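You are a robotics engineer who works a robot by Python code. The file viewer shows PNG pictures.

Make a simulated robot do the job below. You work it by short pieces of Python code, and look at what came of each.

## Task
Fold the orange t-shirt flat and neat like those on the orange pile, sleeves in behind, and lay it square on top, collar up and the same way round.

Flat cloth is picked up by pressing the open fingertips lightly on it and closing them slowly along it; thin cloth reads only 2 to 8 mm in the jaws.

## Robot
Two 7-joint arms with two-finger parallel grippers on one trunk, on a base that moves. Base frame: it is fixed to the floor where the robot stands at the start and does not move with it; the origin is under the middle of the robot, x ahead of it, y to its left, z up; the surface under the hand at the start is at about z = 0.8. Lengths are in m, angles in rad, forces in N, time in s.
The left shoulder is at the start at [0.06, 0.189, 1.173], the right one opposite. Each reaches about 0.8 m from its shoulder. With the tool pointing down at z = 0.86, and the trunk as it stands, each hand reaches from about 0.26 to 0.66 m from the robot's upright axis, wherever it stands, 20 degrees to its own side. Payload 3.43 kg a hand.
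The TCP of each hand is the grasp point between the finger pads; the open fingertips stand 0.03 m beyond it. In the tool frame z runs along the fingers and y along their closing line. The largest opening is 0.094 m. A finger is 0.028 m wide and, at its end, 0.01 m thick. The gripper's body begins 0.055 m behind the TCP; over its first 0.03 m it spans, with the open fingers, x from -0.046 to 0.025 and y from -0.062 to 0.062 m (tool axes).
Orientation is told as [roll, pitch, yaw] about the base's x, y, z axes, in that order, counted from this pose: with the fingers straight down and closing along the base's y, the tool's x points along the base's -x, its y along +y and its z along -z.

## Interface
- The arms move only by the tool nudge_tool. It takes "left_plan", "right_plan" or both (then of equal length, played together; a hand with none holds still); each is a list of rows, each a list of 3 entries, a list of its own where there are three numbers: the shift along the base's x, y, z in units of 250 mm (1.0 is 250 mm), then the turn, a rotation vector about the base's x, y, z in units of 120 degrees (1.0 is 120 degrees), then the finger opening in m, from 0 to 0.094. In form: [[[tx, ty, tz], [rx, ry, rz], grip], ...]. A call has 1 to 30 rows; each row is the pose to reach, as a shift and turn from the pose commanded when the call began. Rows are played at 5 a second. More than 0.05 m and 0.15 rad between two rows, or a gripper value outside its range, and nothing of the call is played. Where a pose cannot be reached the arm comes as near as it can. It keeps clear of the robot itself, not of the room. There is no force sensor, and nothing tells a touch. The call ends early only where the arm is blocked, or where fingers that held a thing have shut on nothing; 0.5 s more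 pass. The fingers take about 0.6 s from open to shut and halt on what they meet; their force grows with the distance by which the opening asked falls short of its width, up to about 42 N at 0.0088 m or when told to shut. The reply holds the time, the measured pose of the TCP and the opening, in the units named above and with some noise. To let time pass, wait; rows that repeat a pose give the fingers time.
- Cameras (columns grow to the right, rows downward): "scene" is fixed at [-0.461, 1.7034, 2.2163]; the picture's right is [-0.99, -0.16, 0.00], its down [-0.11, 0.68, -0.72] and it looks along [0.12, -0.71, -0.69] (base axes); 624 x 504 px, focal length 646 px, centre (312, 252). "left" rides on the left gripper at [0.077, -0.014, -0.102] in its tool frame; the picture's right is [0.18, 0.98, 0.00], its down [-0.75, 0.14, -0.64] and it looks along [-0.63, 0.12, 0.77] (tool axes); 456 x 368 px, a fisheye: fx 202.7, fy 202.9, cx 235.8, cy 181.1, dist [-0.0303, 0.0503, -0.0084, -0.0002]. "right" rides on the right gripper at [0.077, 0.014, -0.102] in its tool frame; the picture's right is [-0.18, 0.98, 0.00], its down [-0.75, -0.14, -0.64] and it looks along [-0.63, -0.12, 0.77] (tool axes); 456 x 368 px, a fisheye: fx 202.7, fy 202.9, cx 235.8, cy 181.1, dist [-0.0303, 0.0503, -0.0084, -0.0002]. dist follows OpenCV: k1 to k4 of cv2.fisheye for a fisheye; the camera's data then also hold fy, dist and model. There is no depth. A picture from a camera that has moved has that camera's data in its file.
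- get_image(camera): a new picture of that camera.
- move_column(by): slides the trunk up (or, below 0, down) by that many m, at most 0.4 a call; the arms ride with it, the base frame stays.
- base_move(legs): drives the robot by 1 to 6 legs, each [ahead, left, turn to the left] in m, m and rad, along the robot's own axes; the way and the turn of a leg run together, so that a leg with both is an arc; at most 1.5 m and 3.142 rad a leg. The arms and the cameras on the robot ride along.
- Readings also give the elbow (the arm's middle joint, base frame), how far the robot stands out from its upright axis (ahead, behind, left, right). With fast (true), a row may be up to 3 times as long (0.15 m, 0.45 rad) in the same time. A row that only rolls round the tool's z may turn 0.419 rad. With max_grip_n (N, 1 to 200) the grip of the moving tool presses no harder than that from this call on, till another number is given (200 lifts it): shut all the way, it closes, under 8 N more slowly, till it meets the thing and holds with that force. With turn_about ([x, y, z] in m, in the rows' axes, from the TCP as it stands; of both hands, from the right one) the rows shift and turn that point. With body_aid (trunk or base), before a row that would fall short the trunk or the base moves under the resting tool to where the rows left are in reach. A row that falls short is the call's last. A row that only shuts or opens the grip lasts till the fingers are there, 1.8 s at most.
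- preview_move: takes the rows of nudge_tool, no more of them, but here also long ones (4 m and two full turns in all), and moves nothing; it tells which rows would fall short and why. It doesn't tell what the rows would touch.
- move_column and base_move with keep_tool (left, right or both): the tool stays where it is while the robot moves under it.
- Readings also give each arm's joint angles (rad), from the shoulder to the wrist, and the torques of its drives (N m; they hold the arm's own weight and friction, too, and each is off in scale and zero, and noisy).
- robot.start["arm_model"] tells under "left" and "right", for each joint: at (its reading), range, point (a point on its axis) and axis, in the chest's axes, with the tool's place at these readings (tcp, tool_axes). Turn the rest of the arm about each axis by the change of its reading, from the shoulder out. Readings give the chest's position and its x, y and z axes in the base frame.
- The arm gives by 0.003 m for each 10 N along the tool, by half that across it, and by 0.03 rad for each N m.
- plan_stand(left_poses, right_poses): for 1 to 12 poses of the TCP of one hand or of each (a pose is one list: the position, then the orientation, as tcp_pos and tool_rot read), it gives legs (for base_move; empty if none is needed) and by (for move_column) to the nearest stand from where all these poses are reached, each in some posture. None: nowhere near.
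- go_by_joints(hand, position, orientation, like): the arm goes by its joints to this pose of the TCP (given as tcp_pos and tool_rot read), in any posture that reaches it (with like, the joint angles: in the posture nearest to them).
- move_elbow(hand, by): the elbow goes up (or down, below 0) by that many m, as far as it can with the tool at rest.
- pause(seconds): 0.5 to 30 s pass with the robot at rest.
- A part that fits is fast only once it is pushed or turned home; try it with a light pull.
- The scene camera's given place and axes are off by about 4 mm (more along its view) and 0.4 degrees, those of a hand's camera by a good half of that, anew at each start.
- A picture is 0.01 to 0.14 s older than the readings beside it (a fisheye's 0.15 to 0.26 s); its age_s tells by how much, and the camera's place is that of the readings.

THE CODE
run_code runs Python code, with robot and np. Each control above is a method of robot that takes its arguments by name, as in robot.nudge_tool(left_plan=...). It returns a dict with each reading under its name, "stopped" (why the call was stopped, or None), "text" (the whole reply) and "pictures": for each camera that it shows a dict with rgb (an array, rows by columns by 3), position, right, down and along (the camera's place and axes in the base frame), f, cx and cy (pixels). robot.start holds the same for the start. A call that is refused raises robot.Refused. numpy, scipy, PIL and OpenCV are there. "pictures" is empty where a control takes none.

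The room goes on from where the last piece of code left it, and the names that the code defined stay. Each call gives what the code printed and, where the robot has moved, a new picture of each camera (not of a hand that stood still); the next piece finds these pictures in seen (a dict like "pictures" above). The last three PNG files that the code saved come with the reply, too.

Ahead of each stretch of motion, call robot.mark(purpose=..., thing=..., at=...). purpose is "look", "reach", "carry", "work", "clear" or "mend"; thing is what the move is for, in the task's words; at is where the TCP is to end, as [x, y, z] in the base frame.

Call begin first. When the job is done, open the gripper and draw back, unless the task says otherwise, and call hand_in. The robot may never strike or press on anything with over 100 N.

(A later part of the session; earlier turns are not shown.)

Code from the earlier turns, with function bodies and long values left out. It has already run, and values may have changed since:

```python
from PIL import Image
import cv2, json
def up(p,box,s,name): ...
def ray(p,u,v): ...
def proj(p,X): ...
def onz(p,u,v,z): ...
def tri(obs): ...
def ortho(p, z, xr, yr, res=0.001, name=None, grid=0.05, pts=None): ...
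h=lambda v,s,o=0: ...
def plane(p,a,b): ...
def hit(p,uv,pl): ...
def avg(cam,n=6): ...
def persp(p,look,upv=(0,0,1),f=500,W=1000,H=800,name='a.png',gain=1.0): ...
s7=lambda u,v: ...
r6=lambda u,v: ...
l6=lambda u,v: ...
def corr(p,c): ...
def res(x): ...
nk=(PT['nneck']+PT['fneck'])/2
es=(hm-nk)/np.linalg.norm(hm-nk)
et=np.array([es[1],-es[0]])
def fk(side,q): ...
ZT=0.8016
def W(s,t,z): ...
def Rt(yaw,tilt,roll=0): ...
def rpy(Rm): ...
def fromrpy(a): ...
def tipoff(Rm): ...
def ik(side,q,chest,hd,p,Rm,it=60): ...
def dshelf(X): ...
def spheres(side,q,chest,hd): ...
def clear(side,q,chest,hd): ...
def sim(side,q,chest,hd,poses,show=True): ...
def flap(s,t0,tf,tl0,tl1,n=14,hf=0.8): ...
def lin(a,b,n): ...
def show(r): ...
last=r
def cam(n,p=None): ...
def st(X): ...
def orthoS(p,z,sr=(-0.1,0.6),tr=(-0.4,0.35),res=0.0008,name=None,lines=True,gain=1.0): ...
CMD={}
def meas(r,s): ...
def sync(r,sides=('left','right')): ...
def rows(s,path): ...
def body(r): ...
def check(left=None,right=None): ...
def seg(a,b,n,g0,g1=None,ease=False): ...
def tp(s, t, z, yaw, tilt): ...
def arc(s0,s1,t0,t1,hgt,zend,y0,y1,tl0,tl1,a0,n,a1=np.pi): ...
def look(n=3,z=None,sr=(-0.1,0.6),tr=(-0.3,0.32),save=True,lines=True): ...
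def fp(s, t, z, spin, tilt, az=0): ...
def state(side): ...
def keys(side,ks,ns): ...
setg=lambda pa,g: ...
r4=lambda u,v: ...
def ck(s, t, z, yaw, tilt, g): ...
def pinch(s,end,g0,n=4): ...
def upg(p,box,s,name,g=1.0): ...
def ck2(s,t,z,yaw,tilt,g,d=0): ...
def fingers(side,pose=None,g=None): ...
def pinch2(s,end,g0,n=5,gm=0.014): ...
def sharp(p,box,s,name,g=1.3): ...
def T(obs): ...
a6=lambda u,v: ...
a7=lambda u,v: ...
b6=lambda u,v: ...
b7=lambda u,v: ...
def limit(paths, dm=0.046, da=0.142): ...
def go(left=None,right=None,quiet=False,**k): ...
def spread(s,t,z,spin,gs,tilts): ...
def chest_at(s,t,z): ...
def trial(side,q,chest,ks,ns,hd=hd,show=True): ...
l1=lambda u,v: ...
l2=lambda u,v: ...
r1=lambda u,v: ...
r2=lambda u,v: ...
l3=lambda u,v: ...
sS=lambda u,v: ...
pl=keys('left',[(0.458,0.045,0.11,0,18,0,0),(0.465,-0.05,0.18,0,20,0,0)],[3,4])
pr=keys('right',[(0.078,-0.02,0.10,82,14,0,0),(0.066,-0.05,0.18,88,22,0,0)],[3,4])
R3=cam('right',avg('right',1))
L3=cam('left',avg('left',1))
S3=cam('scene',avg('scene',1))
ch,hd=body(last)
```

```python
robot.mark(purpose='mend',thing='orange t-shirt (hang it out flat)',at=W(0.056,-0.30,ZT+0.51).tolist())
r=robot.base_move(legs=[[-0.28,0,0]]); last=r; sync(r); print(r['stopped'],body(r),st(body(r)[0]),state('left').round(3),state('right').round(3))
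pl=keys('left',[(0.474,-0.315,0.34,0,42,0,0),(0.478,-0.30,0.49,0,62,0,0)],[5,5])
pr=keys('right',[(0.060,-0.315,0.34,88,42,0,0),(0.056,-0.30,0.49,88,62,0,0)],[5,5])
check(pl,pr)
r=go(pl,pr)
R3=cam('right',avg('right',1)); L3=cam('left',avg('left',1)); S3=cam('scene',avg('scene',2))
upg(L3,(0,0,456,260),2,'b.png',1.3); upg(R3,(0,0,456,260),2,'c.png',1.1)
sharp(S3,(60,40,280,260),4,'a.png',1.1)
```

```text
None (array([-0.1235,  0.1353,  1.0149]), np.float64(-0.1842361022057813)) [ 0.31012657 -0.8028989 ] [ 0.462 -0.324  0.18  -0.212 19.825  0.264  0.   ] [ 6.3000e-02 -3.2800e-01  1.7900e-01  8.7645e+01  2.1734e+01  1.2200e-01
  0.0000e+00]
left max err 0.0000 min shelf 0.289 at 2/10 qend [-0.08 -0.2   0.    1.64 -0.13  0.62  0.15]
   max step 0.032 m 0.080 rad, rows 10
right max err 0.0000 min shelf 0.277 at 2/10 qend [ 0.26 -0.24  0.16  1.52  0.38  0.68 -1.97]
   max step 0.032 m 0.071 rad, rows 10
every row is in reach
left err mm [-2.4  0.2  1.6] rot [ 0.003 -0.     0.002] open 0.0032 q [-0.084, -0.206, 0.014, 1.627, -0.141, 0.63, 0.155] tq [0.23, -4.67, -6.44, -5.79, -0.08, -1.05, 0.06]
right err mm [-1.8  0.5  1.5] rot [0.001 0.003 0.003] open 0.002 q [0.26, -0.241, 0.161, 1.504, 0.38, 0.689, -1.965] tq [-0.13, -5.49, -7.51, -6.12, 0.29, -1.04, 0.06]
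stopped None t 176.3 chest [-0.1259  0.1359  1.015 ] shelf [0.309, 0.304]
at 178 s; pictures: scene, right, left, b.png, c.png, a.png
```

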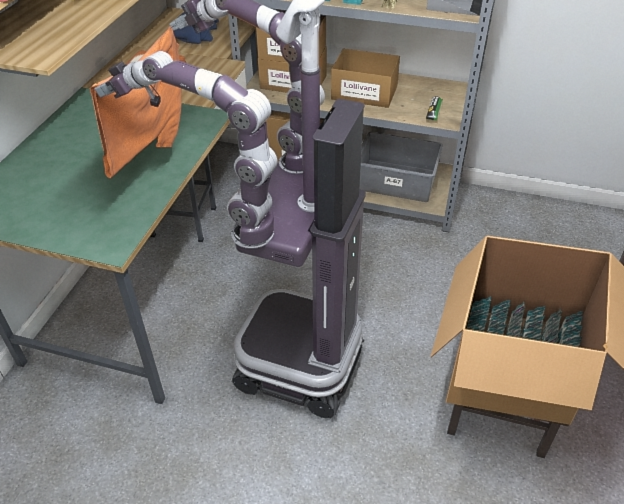

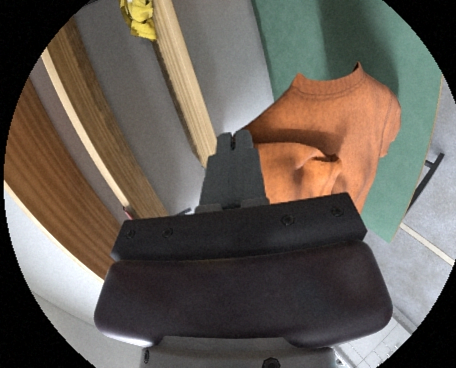

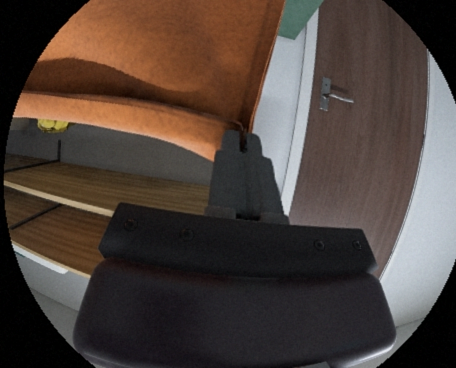

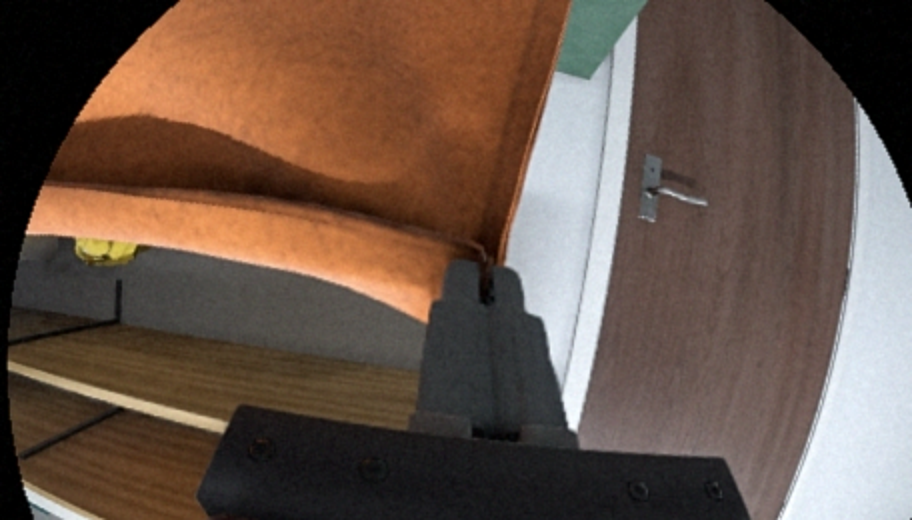

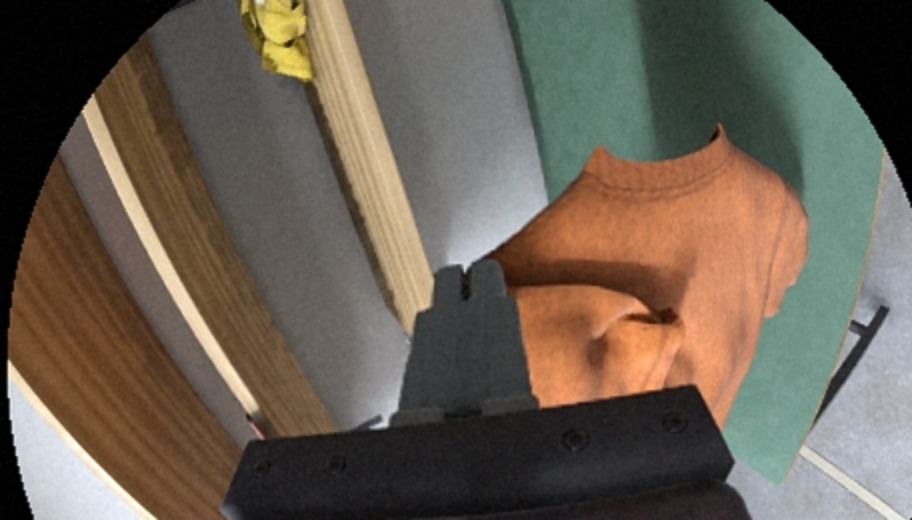

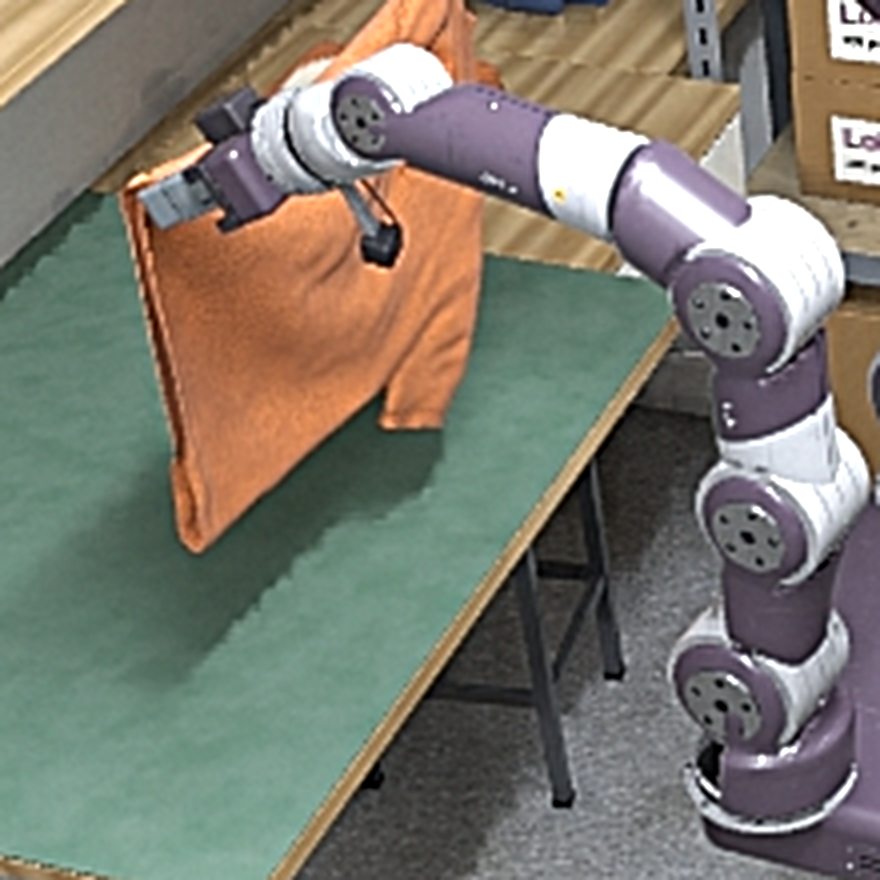

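```python
def orthoV(p,t,sr=(-0.1,0.6),zr=(-0.02,0.58),res=0.0008,name=None,gain=1.15):
    zs=np.arange(zr[1],zr[0],-res); ss=np.arange(sr[1],sr[0],-res)
    Z,Sg=np.meshgrid(zs,ss,indexing='ij'); XY=nk+Sg[...,None]*es+t*et
    uv=proj(p,np.dstack([XY,Z+ZT])).astype(np.float32)
    im=np.clip(cv2.remap(np.ascontiguousarray(p['rgb']),uv[...,0],uv[...,1],cv2.INTER_CUBIC)*gain,0,255).astype(np.uint8)
    px=lambda s,z:(int(round((sr[1]-s)/res)),int(round((zr[1]-z)/res)))
    ov=im.copy()
    for z in np.arange(0,0.8,0.05): cv2.line(ov,px(sr[0],z),px(sr[1],z),(255,255,255),1)
    for s in np.arange(-0.8,0.8,0.05): cv2.line(ov,px(s,zr[0]),px(s,zr[1]),(255,255,255),1)
    im=cv2.addWeighted(im,0.8,ov,0.2,0)
    for z in np.arange(0,0.8,0.05): cv2.putText(im,'%.2f'%z,(2,px(0,z)[1]-2),0,0.4,(255,255,0),1)
    for s in np.arange(-0.8,0.8,0.05): cv2.putText(im,'%.2f'%s,(px(s,0)[0]-14,12),0,0.4,(255,255,0),1)
    if name: Image.fromarray(im).save(name)
R3=cam('right'); L3=cam('left'); S3=cam('scene')
orthoV(S3,-0.295,name='a.png'); orthoV(R3,-0.295,name='b.png'); sharp(R3,(220,40,420,220),5,'c.png',1.0)
print('tip',T([(S3,170.5,146.5),(R3,386,156)]), T([(S3,155.5,146.5),(R3,386,156)]))
```

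```text
tip ([0.2272, -0.311], np.float64(0.15), [[-4.6, -2.0], [7.1, 0.1]]) ([0.2436, -0.2855], np.float64(0.1436), [[1.8, 0.7], [-2.6, 0.0]])
at 178 s; pictures: a.png, b.png, c.png
```

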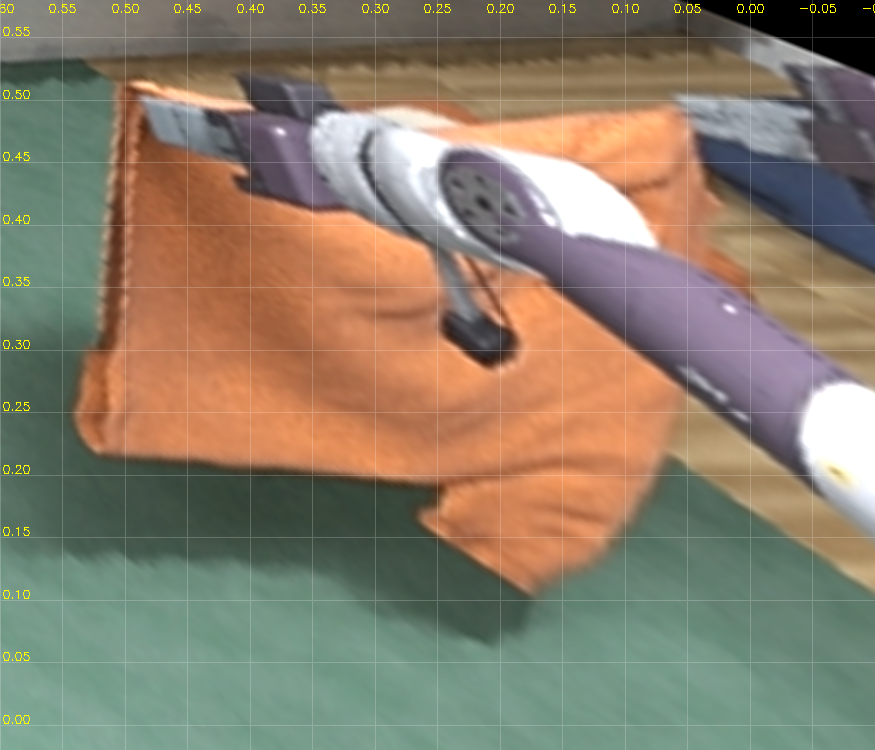

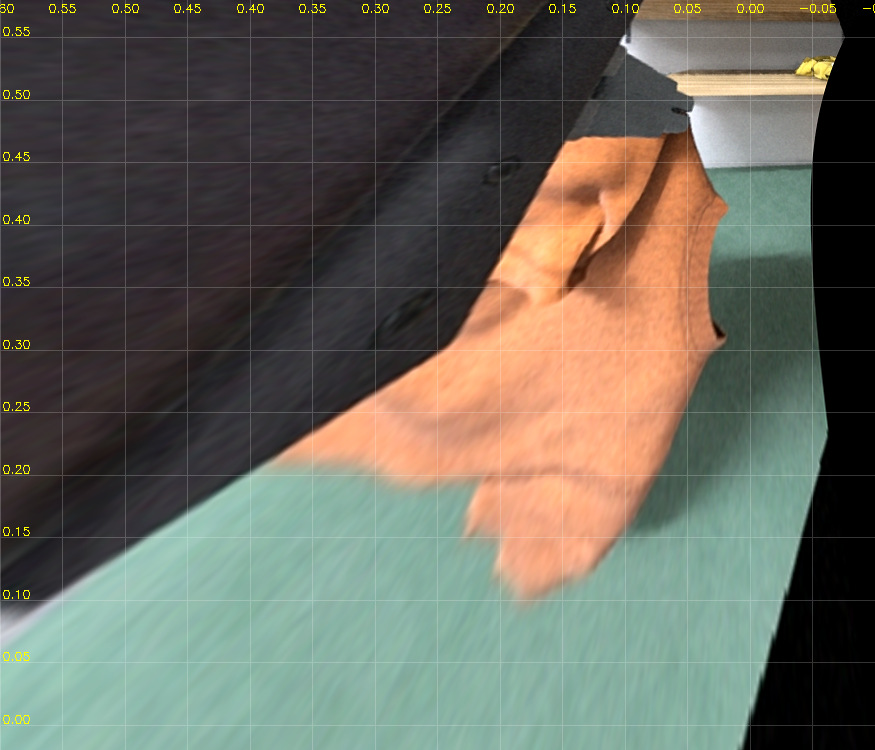

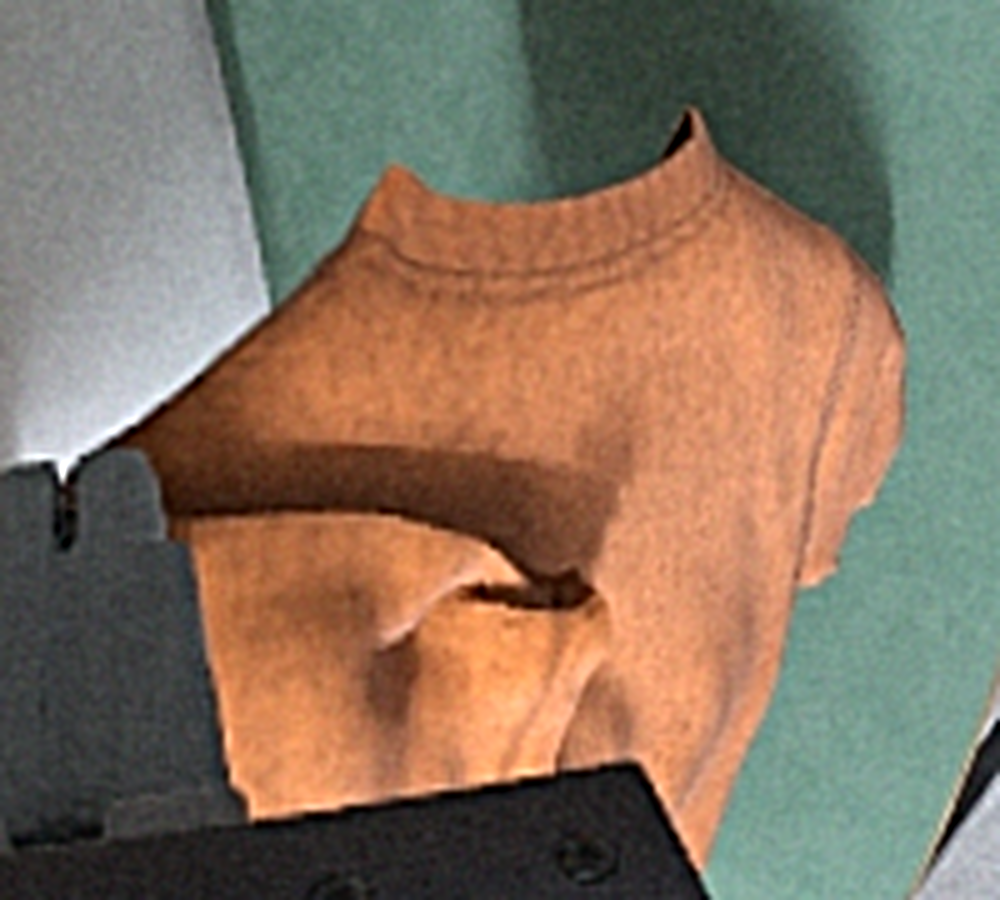

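```python
ks=[(-0.335,0.445,57),(-0.325,0.395,52),(-0.27,0.335,46),(-0.20,0.268,41),(-0.12,0.19,38)]
ns=[3,2,3,3,4]
pl=keys('left',[(0.478,t-0.012,z,0,tl,0,0) for t,z,tl in ks],ns)
pr=keys('right',[(0.056,t,z,88,tl,0,0) for t,z,tl in ks],ns)
check(pl,pr)
```

```text
left max err 0.0000 min shelf 0.173 at 14/15 qend [-0.04  0.57  0.08  1.35 -0.06  0.49  0.09]
   max step 0.034 m 0.045 rad, rows 15
right max err 0.0000 min shelf 0.137 at 14/15 qend [ 0.13  0.59  0.16  1.18  0.16  0.56 -1.77]
   max step 0.034 m 0.045 rad, rows 15
every row is in reach
at 178 s; pictures: scene
```

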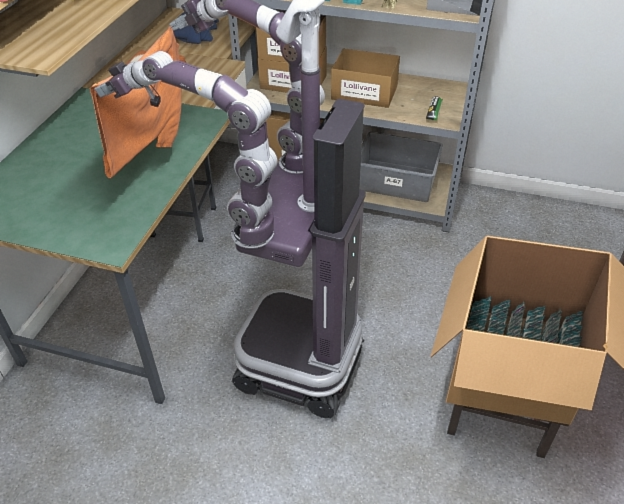

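```python
ks=[(-0.335,0.445,57),(-0.328,0.39,52),(-0.27,0.335,46),(-0.196,0.268,41),(-0.112,0.19,38)]
ns=[3,3,3,4,5]
pl=keys('left',[(0.478,t-0.012,z,0,tl,0,0) for t,z,tl in ks],ns)
pr=keys('right',[(0.056,t,z,88,tl,0,0) for t,z,tl in ks],ns)
robot.mark(purpose='mend',thing='orange t-shirt (lay it flat, face down)',at=pr[-1][0].tolist())
r=go(pl,pr)
R3=cam('right',avg('right',1)); L3=cam('left',avg('left',1)); S3=cam('scene',avg('scene',2))
orthoS(S3,ZT+0.004,(-0.1,0.6),(-0.42,0.15),name='a.png',gain=1.1,lines=False)
upg(L3,(0,0,456,260),2,'b.png',1.3); upg(R3,(0,0,456,260),2,'c.png',1.0)
```

```text
left err mm [-1.9  0.7  1.9] rot [ 0.002 -0.    -0.004] open 0.0032 q [-0.035, 0.635, -0.059, 1.408, -0.052, 0.492, 0.075] tq [0.45, -14.81, -10.03, -5.73, 0.02, -0.63, 0.02]
right err mm [-1.8  0.8  1.5] rot [-0.004 -0.006  0.002] open 0.0018 q [0.124, 0.572, 0.206, 1.134, 0.15, 0.565, -1.77] tq [-0.07, -16.17, -11.57, -5.95, 0.06, -0.64, 0.1]
stopped None t 182.7 chest [-0.1239  0.1355  1.0149] shelf [0.167, 0.131]
at 184 s; pictures: scene, right, left, a.png, b.png, c.png
```

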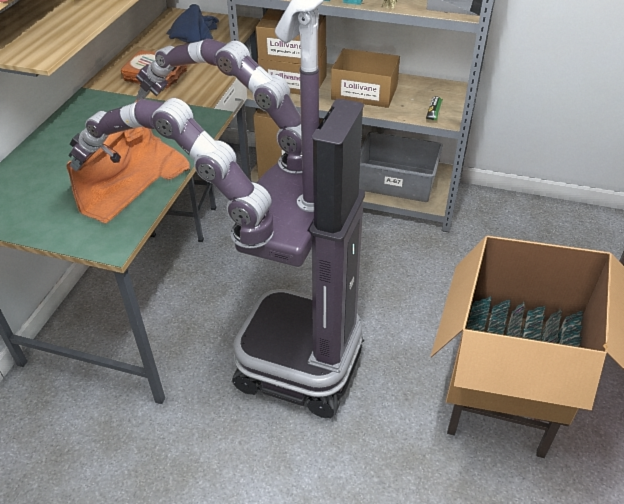

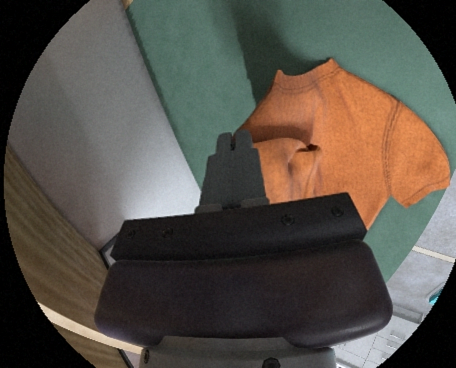

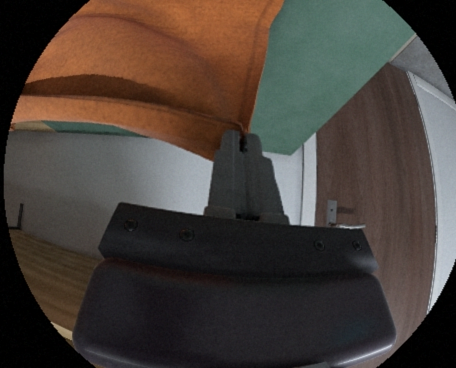

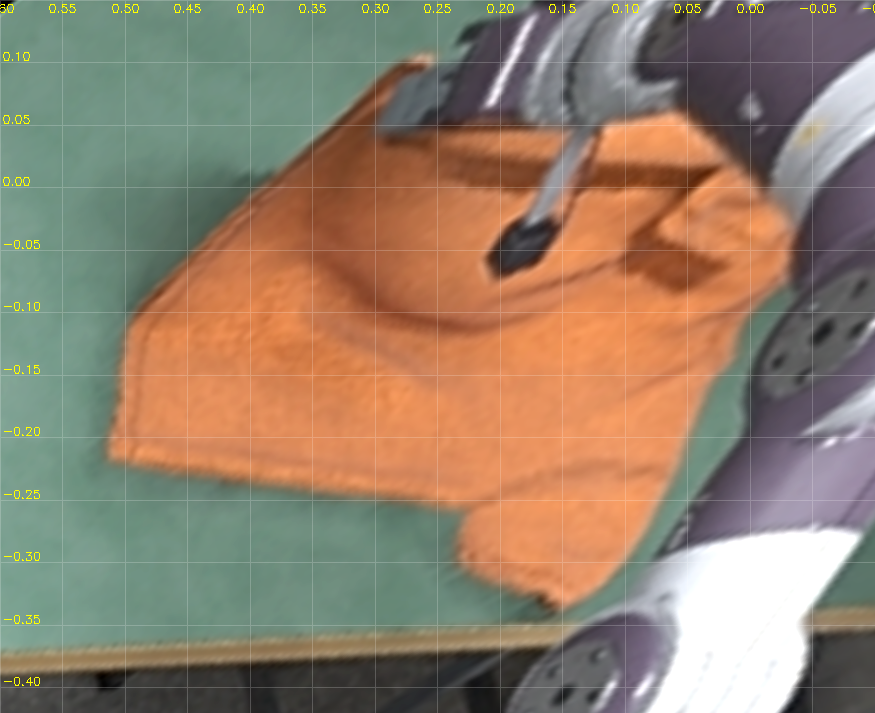

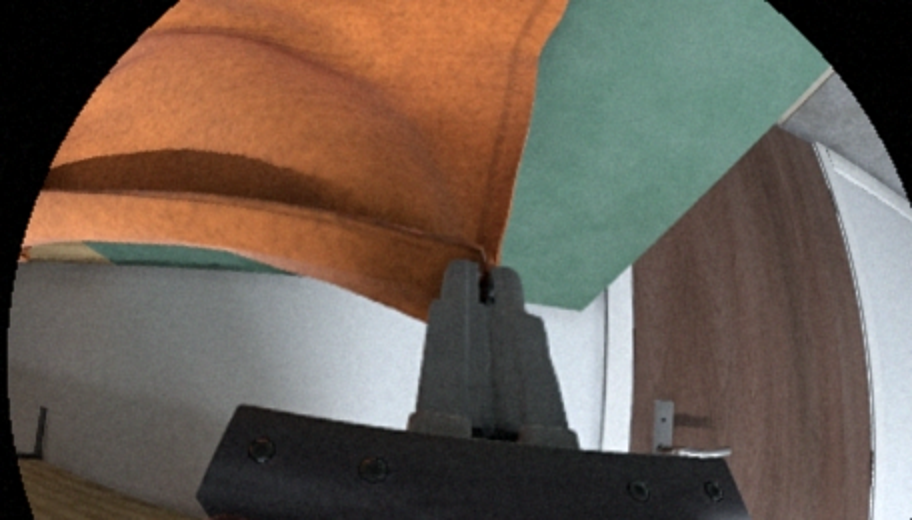

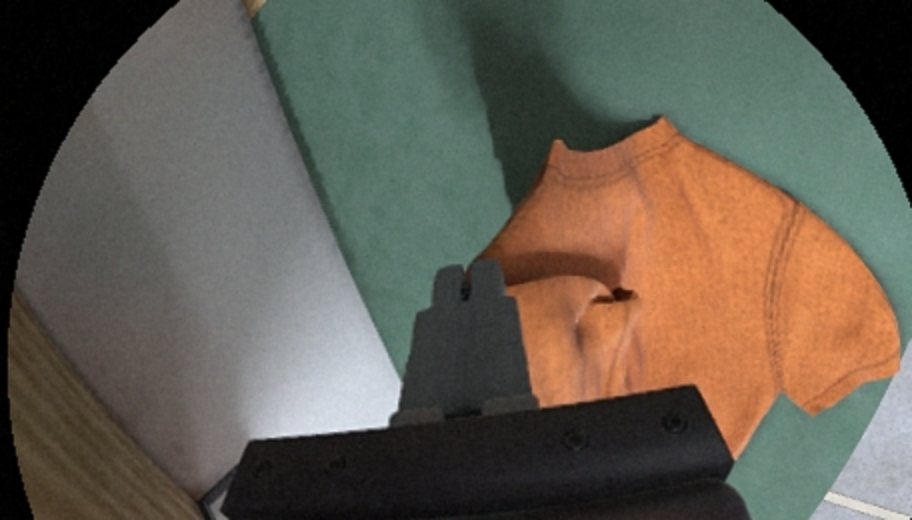

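```python
print(robot.start.keys())
ch,hd=body(last)
for side in ('left','right'):
    s0=state(side)
    for tb in (-0.62,-0.60):
        o=sim(side,np.array(last[side+'_joint angles']),W(0.31,tb,ch[2]),hd,[CMD[side]]*3); 
orthoS(cam('right'),ZT+0.004,(-0.08,0.35),(-0.38,0.05),res=0.0005,name='a.png',gain=1.0,lines=False);
```

```text
dict_keys(['stopped', 'text', 'time', 'left_tcp_pos', 'left_tool_rot', 'left_opening', 'left_joint angles', 'left_joint torques', 'left_elbow', 'right_tcp_pos', 'right_tool_rot', 'right_opening', 'right_joint angles', 'right_joint torques', 'right_elbow', 'trunk travel left (down, up)', 'robot x, y, heading', 'stands out', 'chest position', 'chest axes', 'pictures', 'arm_model'])
left max err 0.0001 min shelf 0.168 at 0/3 qend [-0.06  0.05  0.09  2.14 -0.21  0.2   0.26]
left max err 0.0002 min shelf 0.168 at 0/3 qend [-0.07 -0.01  0.1   2.21 -0.24  0.19  0.29]
right max err 0.0000 min shelf 0.131 at 0/3 qend [ 0.2  -0.1   0.48  1.83  0.43  0.31 -2.11]
right max err 0.0001 min shelf 0.131 at 0/3 qend [ 0.22 -0.17  0.5   1.89  0.47  0.31 -2.16]
at 184 s; pictures: a.png
```

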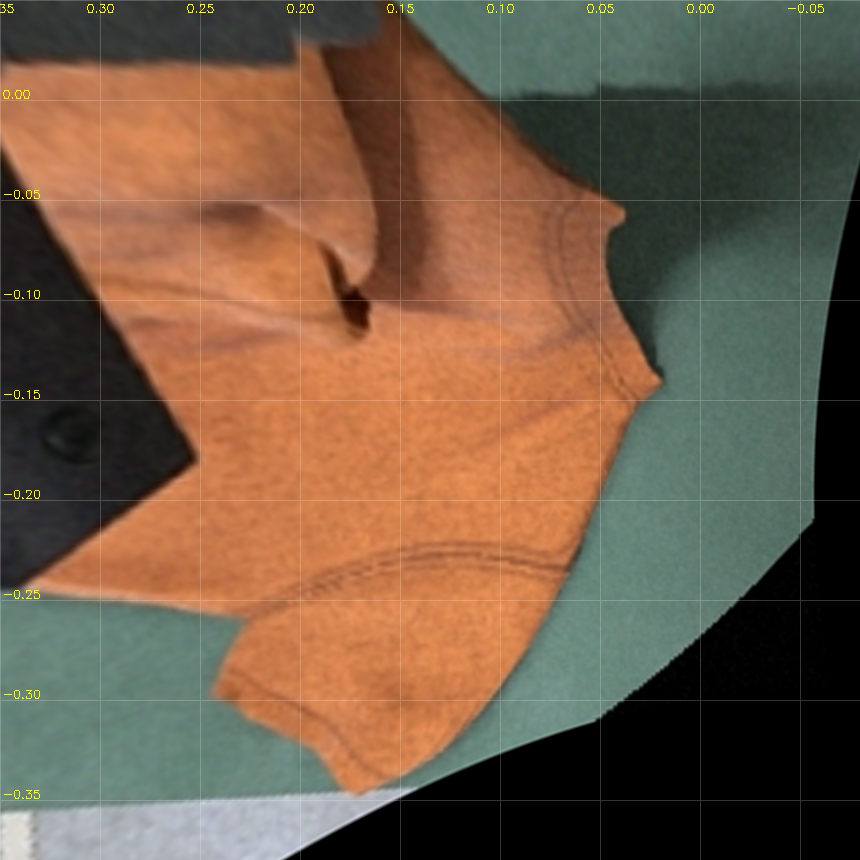

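```python
r=robot.base_move(legs=[[0.17,0,0]],keep_tool='both'); last=r; sync(r); print(r['stopped'],body(r),st(body(r)[0]),state('left').round(3),state('right').round(3),r['left_joint angles'],r['right_joint angles'],r['left_opening'],r['right_opening'])
pl=keys('left',[(0.478,-0.06,0.135,0,30,0,0),(0.478,0.01,0.075,0,26,0,0)],[3,4])
pr=keys('right',[(0.056,-0.055,0.135,88,30,0,0),(0.056,0.003,0.075,88,26,0,0)],[3,4])
check(pl,pr)
r=go(pl,pr)
R3=cam('right',avg('right',1)); L3=cam('left',avg('left',1)); S3=cam('scene',avg('scene',2))
orthoS(S3,ZT+0.004,(-0.1,0.6),(-0.42,0.15),name='a.png',gain=1.1,lines=False)
upg(L3,(0,0,456,260),2,'b.png',1.3); orthoS(R3,ZT+0.004,(-0.08,0.35),(-0.33,0.1),res=0.0005,name='c.png',gain=1.0,lines=False);
```

```text
None (array([0.0414, 0.1045, 1.0151]), np.float64(-0.18719703532369927)) [ 0.30880414 -0.63515236] [ 0.476 -0.126  0.192 -0.355 37.987 -0.135  0.   ] [ 5.5000e-02 -1.1500e-01  1.9200e-01  8.7883e+01  3.8007e+01  2.4000e-02
  0.0000e+00] [-0.056, 0.068, 0.103, 2.087, -0.183, 0.223, 0.227] [0.19, -0.068, 0.464, 1.789, 0.396, 0.325, -2.068] 0.0032 0.0018
left max err 0.0000 min shelf 0.128 at 4/7 qend [-0.03  0.75  0.03  1.43 -0.04  0.48  0.07]
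   max step 0.031 m 0.057 rad, rows 7
right max err 0.0000 min shelf 0.100 at 4/7 qend [ 0.12  0.62  0.31  1.24  0.12  0.52 -1.76]
   max step 0.030 m 0.057 rad, rows 7
every row is in reach
left err mm [-0.1 -0.  -0.5] rot [-0.004  0.001 -0.001] open 0.0032 q [-0.026, 0.726, 0.047, 1.44, -0.026, 0.471, 0.058] tq [0.22, -15.22, -9.62, -4.72, -0.06, -0.53, 0.08]
right err mm [ 0.1 -0.   0. ] rot [-0.    -0.005  0.004] open 0.0018 q [0.122, 0.593, 0.328, 1.255, 0.124, 0.51, -1.766] tq [0.06, -16.09, -10.85, -4.88, 0.17, -0.53, 0.03]
stopped None t 190.1 chest [0.0429 0.1039 1.0149] shelf [0.13, 0.103]
at 190 s; pictures: scene, right, left, a.png, b.png, c.png
```

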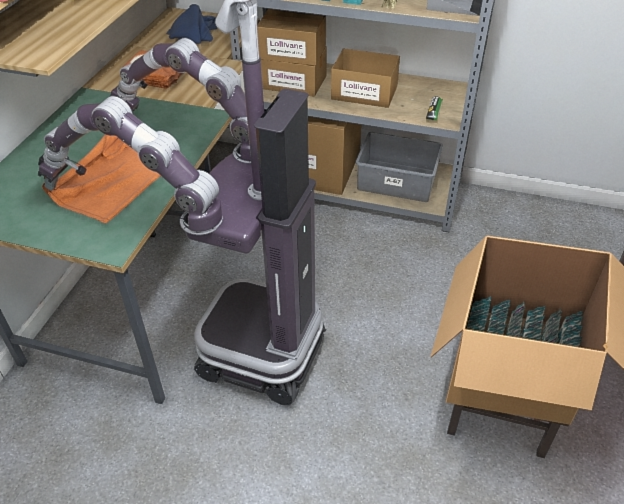

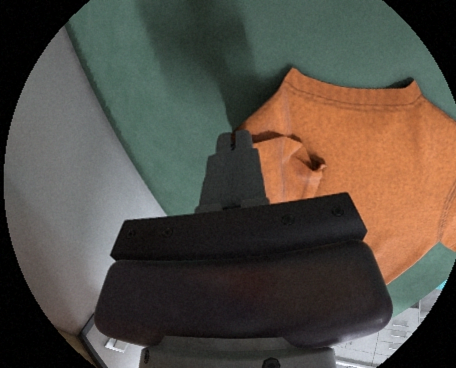

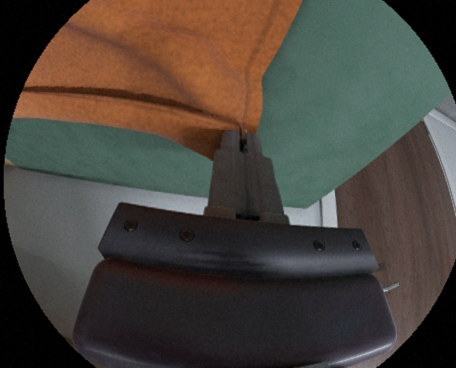

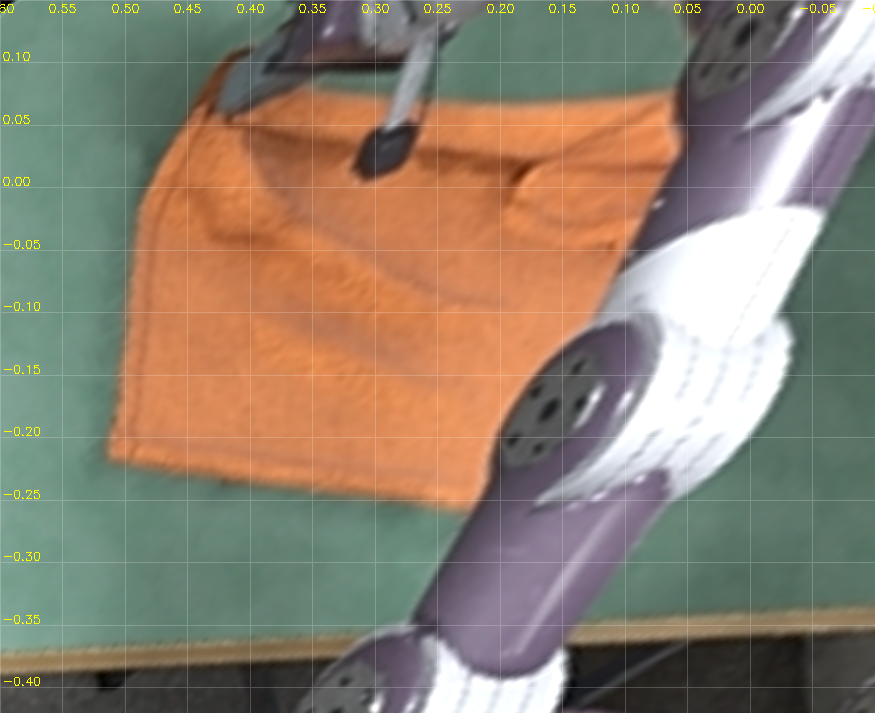

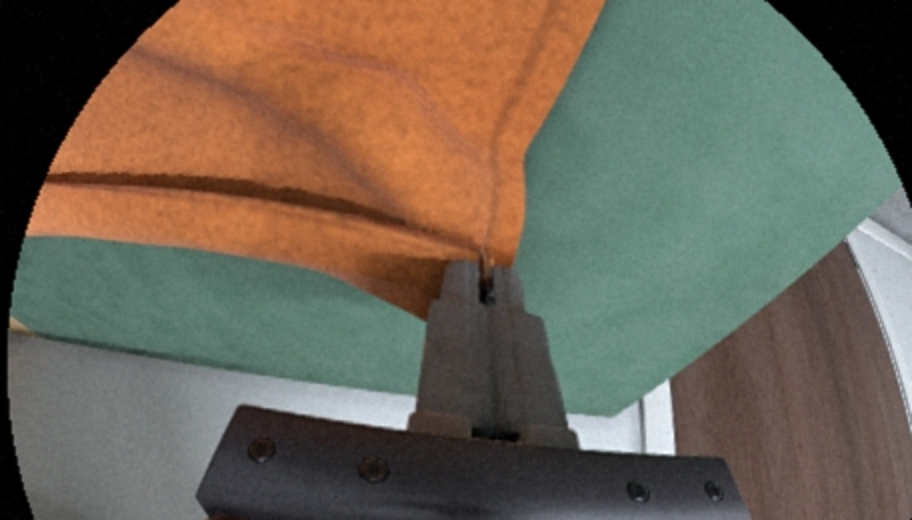

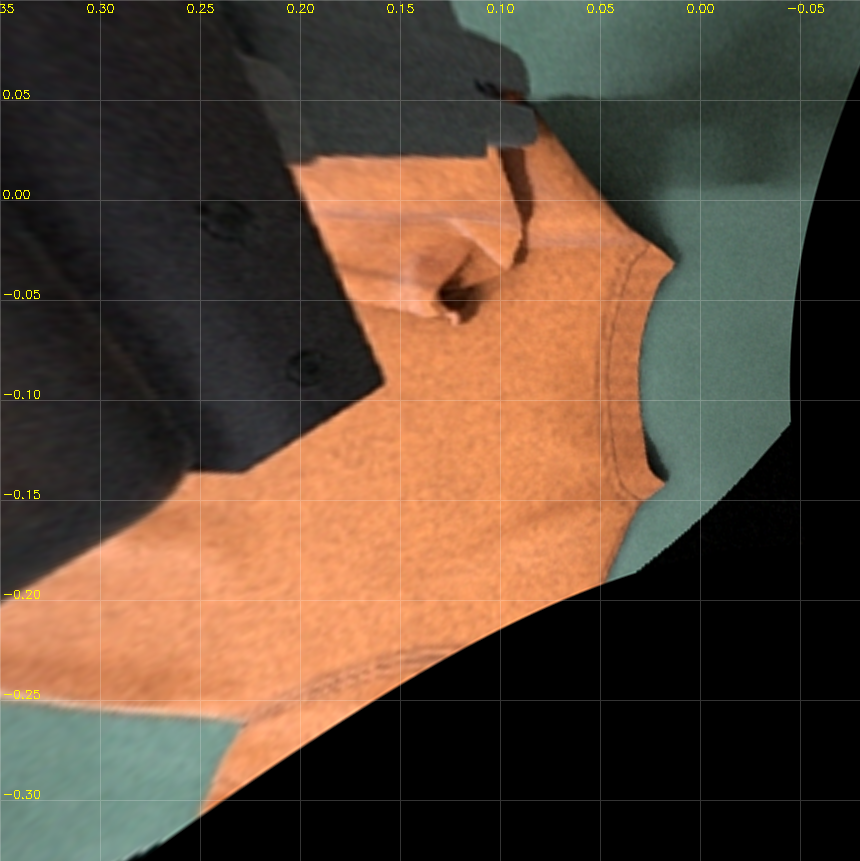

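```python
pl=keys('left',[(0.468,0.060,0.046,3,23,0,0)],[5])
pr=keys('right',[(0.056,0.024,0.043,90,22,0,0)],[5])
check(pl,pr)
robot.mark(purpose='work',thing='orange t-shirt far side',at=pr[-1][0].tolist())
r=go(pl,pr)
R3=cam('right',avg('right',1)); L3=cam('left',avg('left',1)); S3=cam('scene',avg('scene',2))
orthoS(S3,ZT+0.012,(-0.1,0.6),(-0.32,0.15),name='a.png',gain=1.1,lines=False)
orthoS(L3,ZT+0.012,(0.1,0.56),(-0.2,0.15),res=0.0005,name='b.png',gain=1.3,lines=False); orthoS(R3,ZT+0.008,(-0.05,0.3),(-0.2,0.1),res=0.0004,name='c.png',gain=1.0,lines=False);
```

```text
left max err 0.0000 min shelf 0.124 at 3/5 qend [-0.04  1.02 -0.05  1.08 -0.03  0.69  0.13]
   max step 0.012 m 0.015 rad, rows 5
right max err 0.0002 min shelf 0.104 at 0/5 qend [ 0.11  0.79  0.26  1.07  0.08  0.64 -1.75]
   max step 0.008 m 0.016 rad, rows 5
every row is in reach
left err mm [ 0.2 -0.2 -0.3] rot [-0.    -0.002 -0.004] open 0.0032 q [-0.042, 1.007, -0.04, 1.091, -0.03, 0.677, 0.12] tq [0.3, -17.49, -10.91, -5.1, 0.01, -0.51, 0.04]
right err mm [ 0.8 -0.4 -0.3] rot [-0.003  0.002 -0.001] open 0.0018 q [0.112, 0.785, 0.26, 1.077, 0.07, 0.635, -1.74] tq [-0.25, -17.8, -11.04, -4.95, 0.06, -0.43, 0.1]
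stopped None t 192.1 chest [0.0431 0.1038 1.0149] shelf [0.123, 0.105]
at 192 s; pictures: scene, right, left, a.png, b.png, c.png
```

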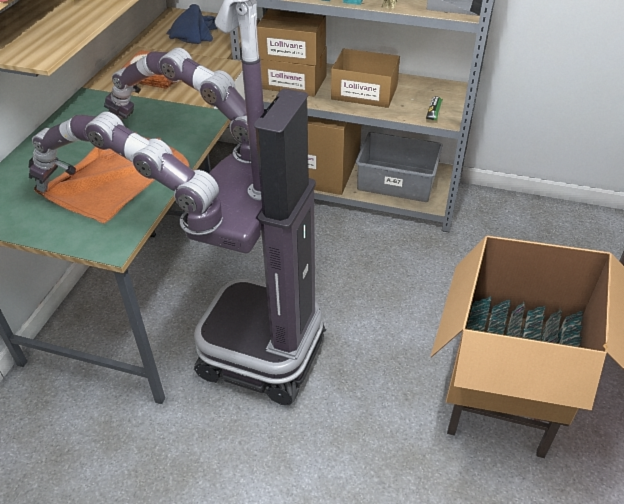

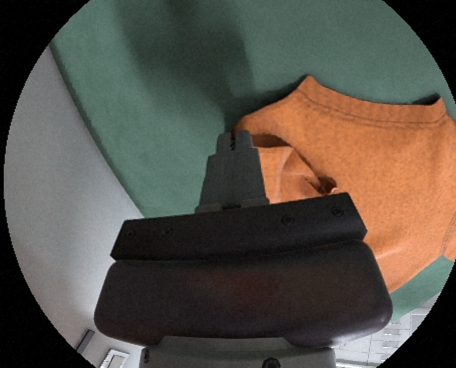

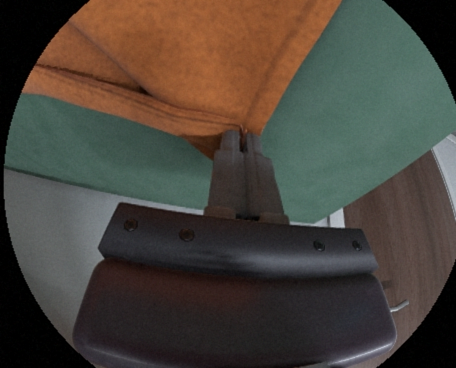

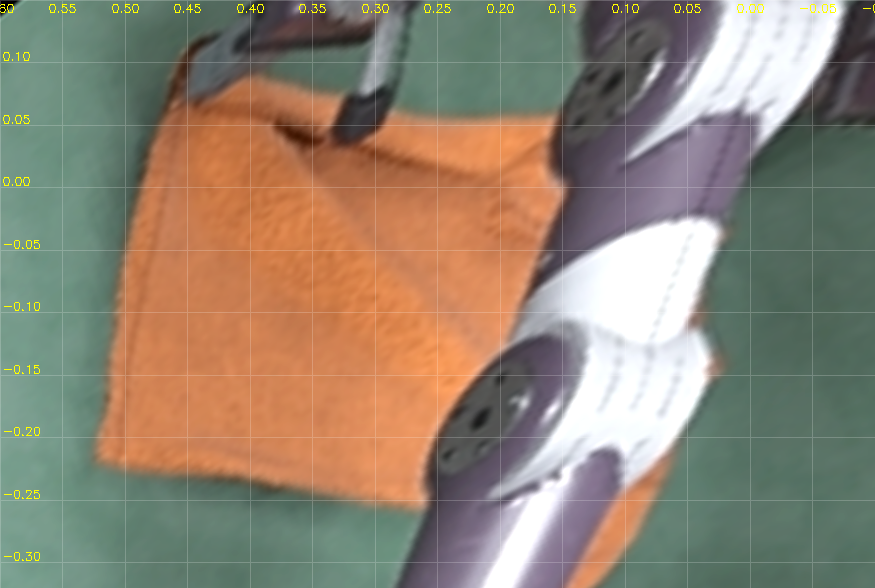

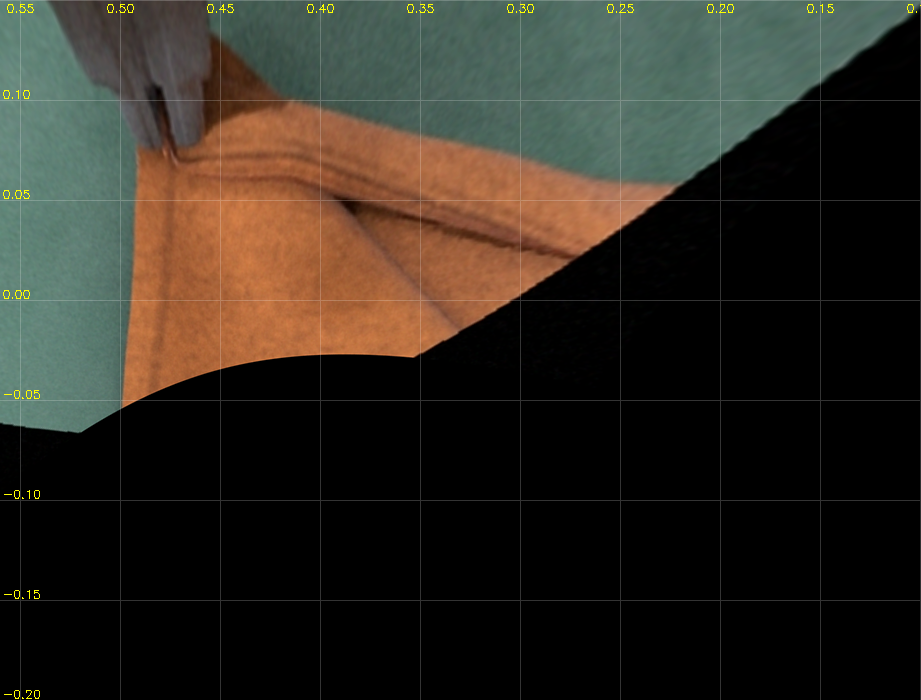

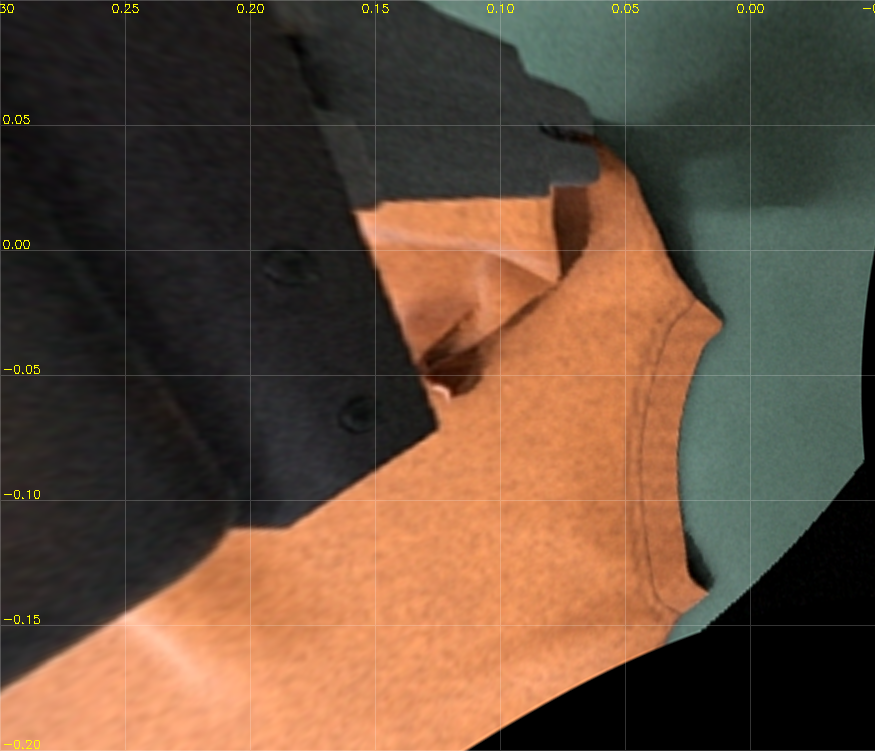

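```python
pl=keys('left',[(0.468,0.022,0.034,4,18,0,0),(0.470,-0.002,0.014,5,12,0,0)],[3,3])
pr=keys('right',[(0.056,-0.003,0.033,90,19,0,0),(0.057,-0.020,0.014,90,16,0,0)],[3,3])
check(pl,pr)
r=go(pl,pr)
R3=cam('right',avg('right',1)); L3=cam('left',avg('left',1)); S3=cam('scene',avg('scene',2))
orthoS(S3,ZT+0.012,(-0.1,0.6),(-0.32,0.15),name='a.png',gain=1.1,lines=False)
orthoS(L3,ZT+0.012,(0.1,0.56),(-0.2,0.15),res=0.0005,name='b.png',gain=1.3,lines=False); orthoS(R3,ZT+0.008,(-0.05,0.3),(-0.2,0.1),res=0.0004,name='c.png',gain=1.0,lines=False);
```

```text
left max err 0.0002 min shelf 0.125 at 0/6 qend [-0.04  0.96  0.    1.21 -0.02  0.76  0.15]
   max step 0.014 m 0.037 rad, rows 6
right max err 0.0001 min shelf 0.110 at 0/6 qend [ 0.12  0.73  0.32  1.19  0.06  0.63 -1.74]
   max step 0.010 m 0.017 rad, rows 6
every row is in reach
left err mm [ 0.8 -0.4  3. ] rot [-0.005 -0.004  0.001] open 0.0032 q [-0.04, 0.942, 0.009, 1.215, -0.01, 0.759, 0.145] tq [0.26, -12.93, -7.3, -2.34, -0.03, 0.66, 0.05]
right err mm [ 0.2  0.4 -1. ] rot [-0.001 -0.004 -0.003] open 0.0018 q [0.115, 0.726, 0.325, 1.19, 0.059, 0.618, -1.737] tq [-0.4, -16.67, -10.64, -4.49, 0.06, -0.28, 0.08]
stopped None t 194.5 chest [0.0426 0.1038 1.0149] shelf [0.135, 0.13]
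at 195 s; pictures: scene, right, left, a.png, b.png, c.png
```

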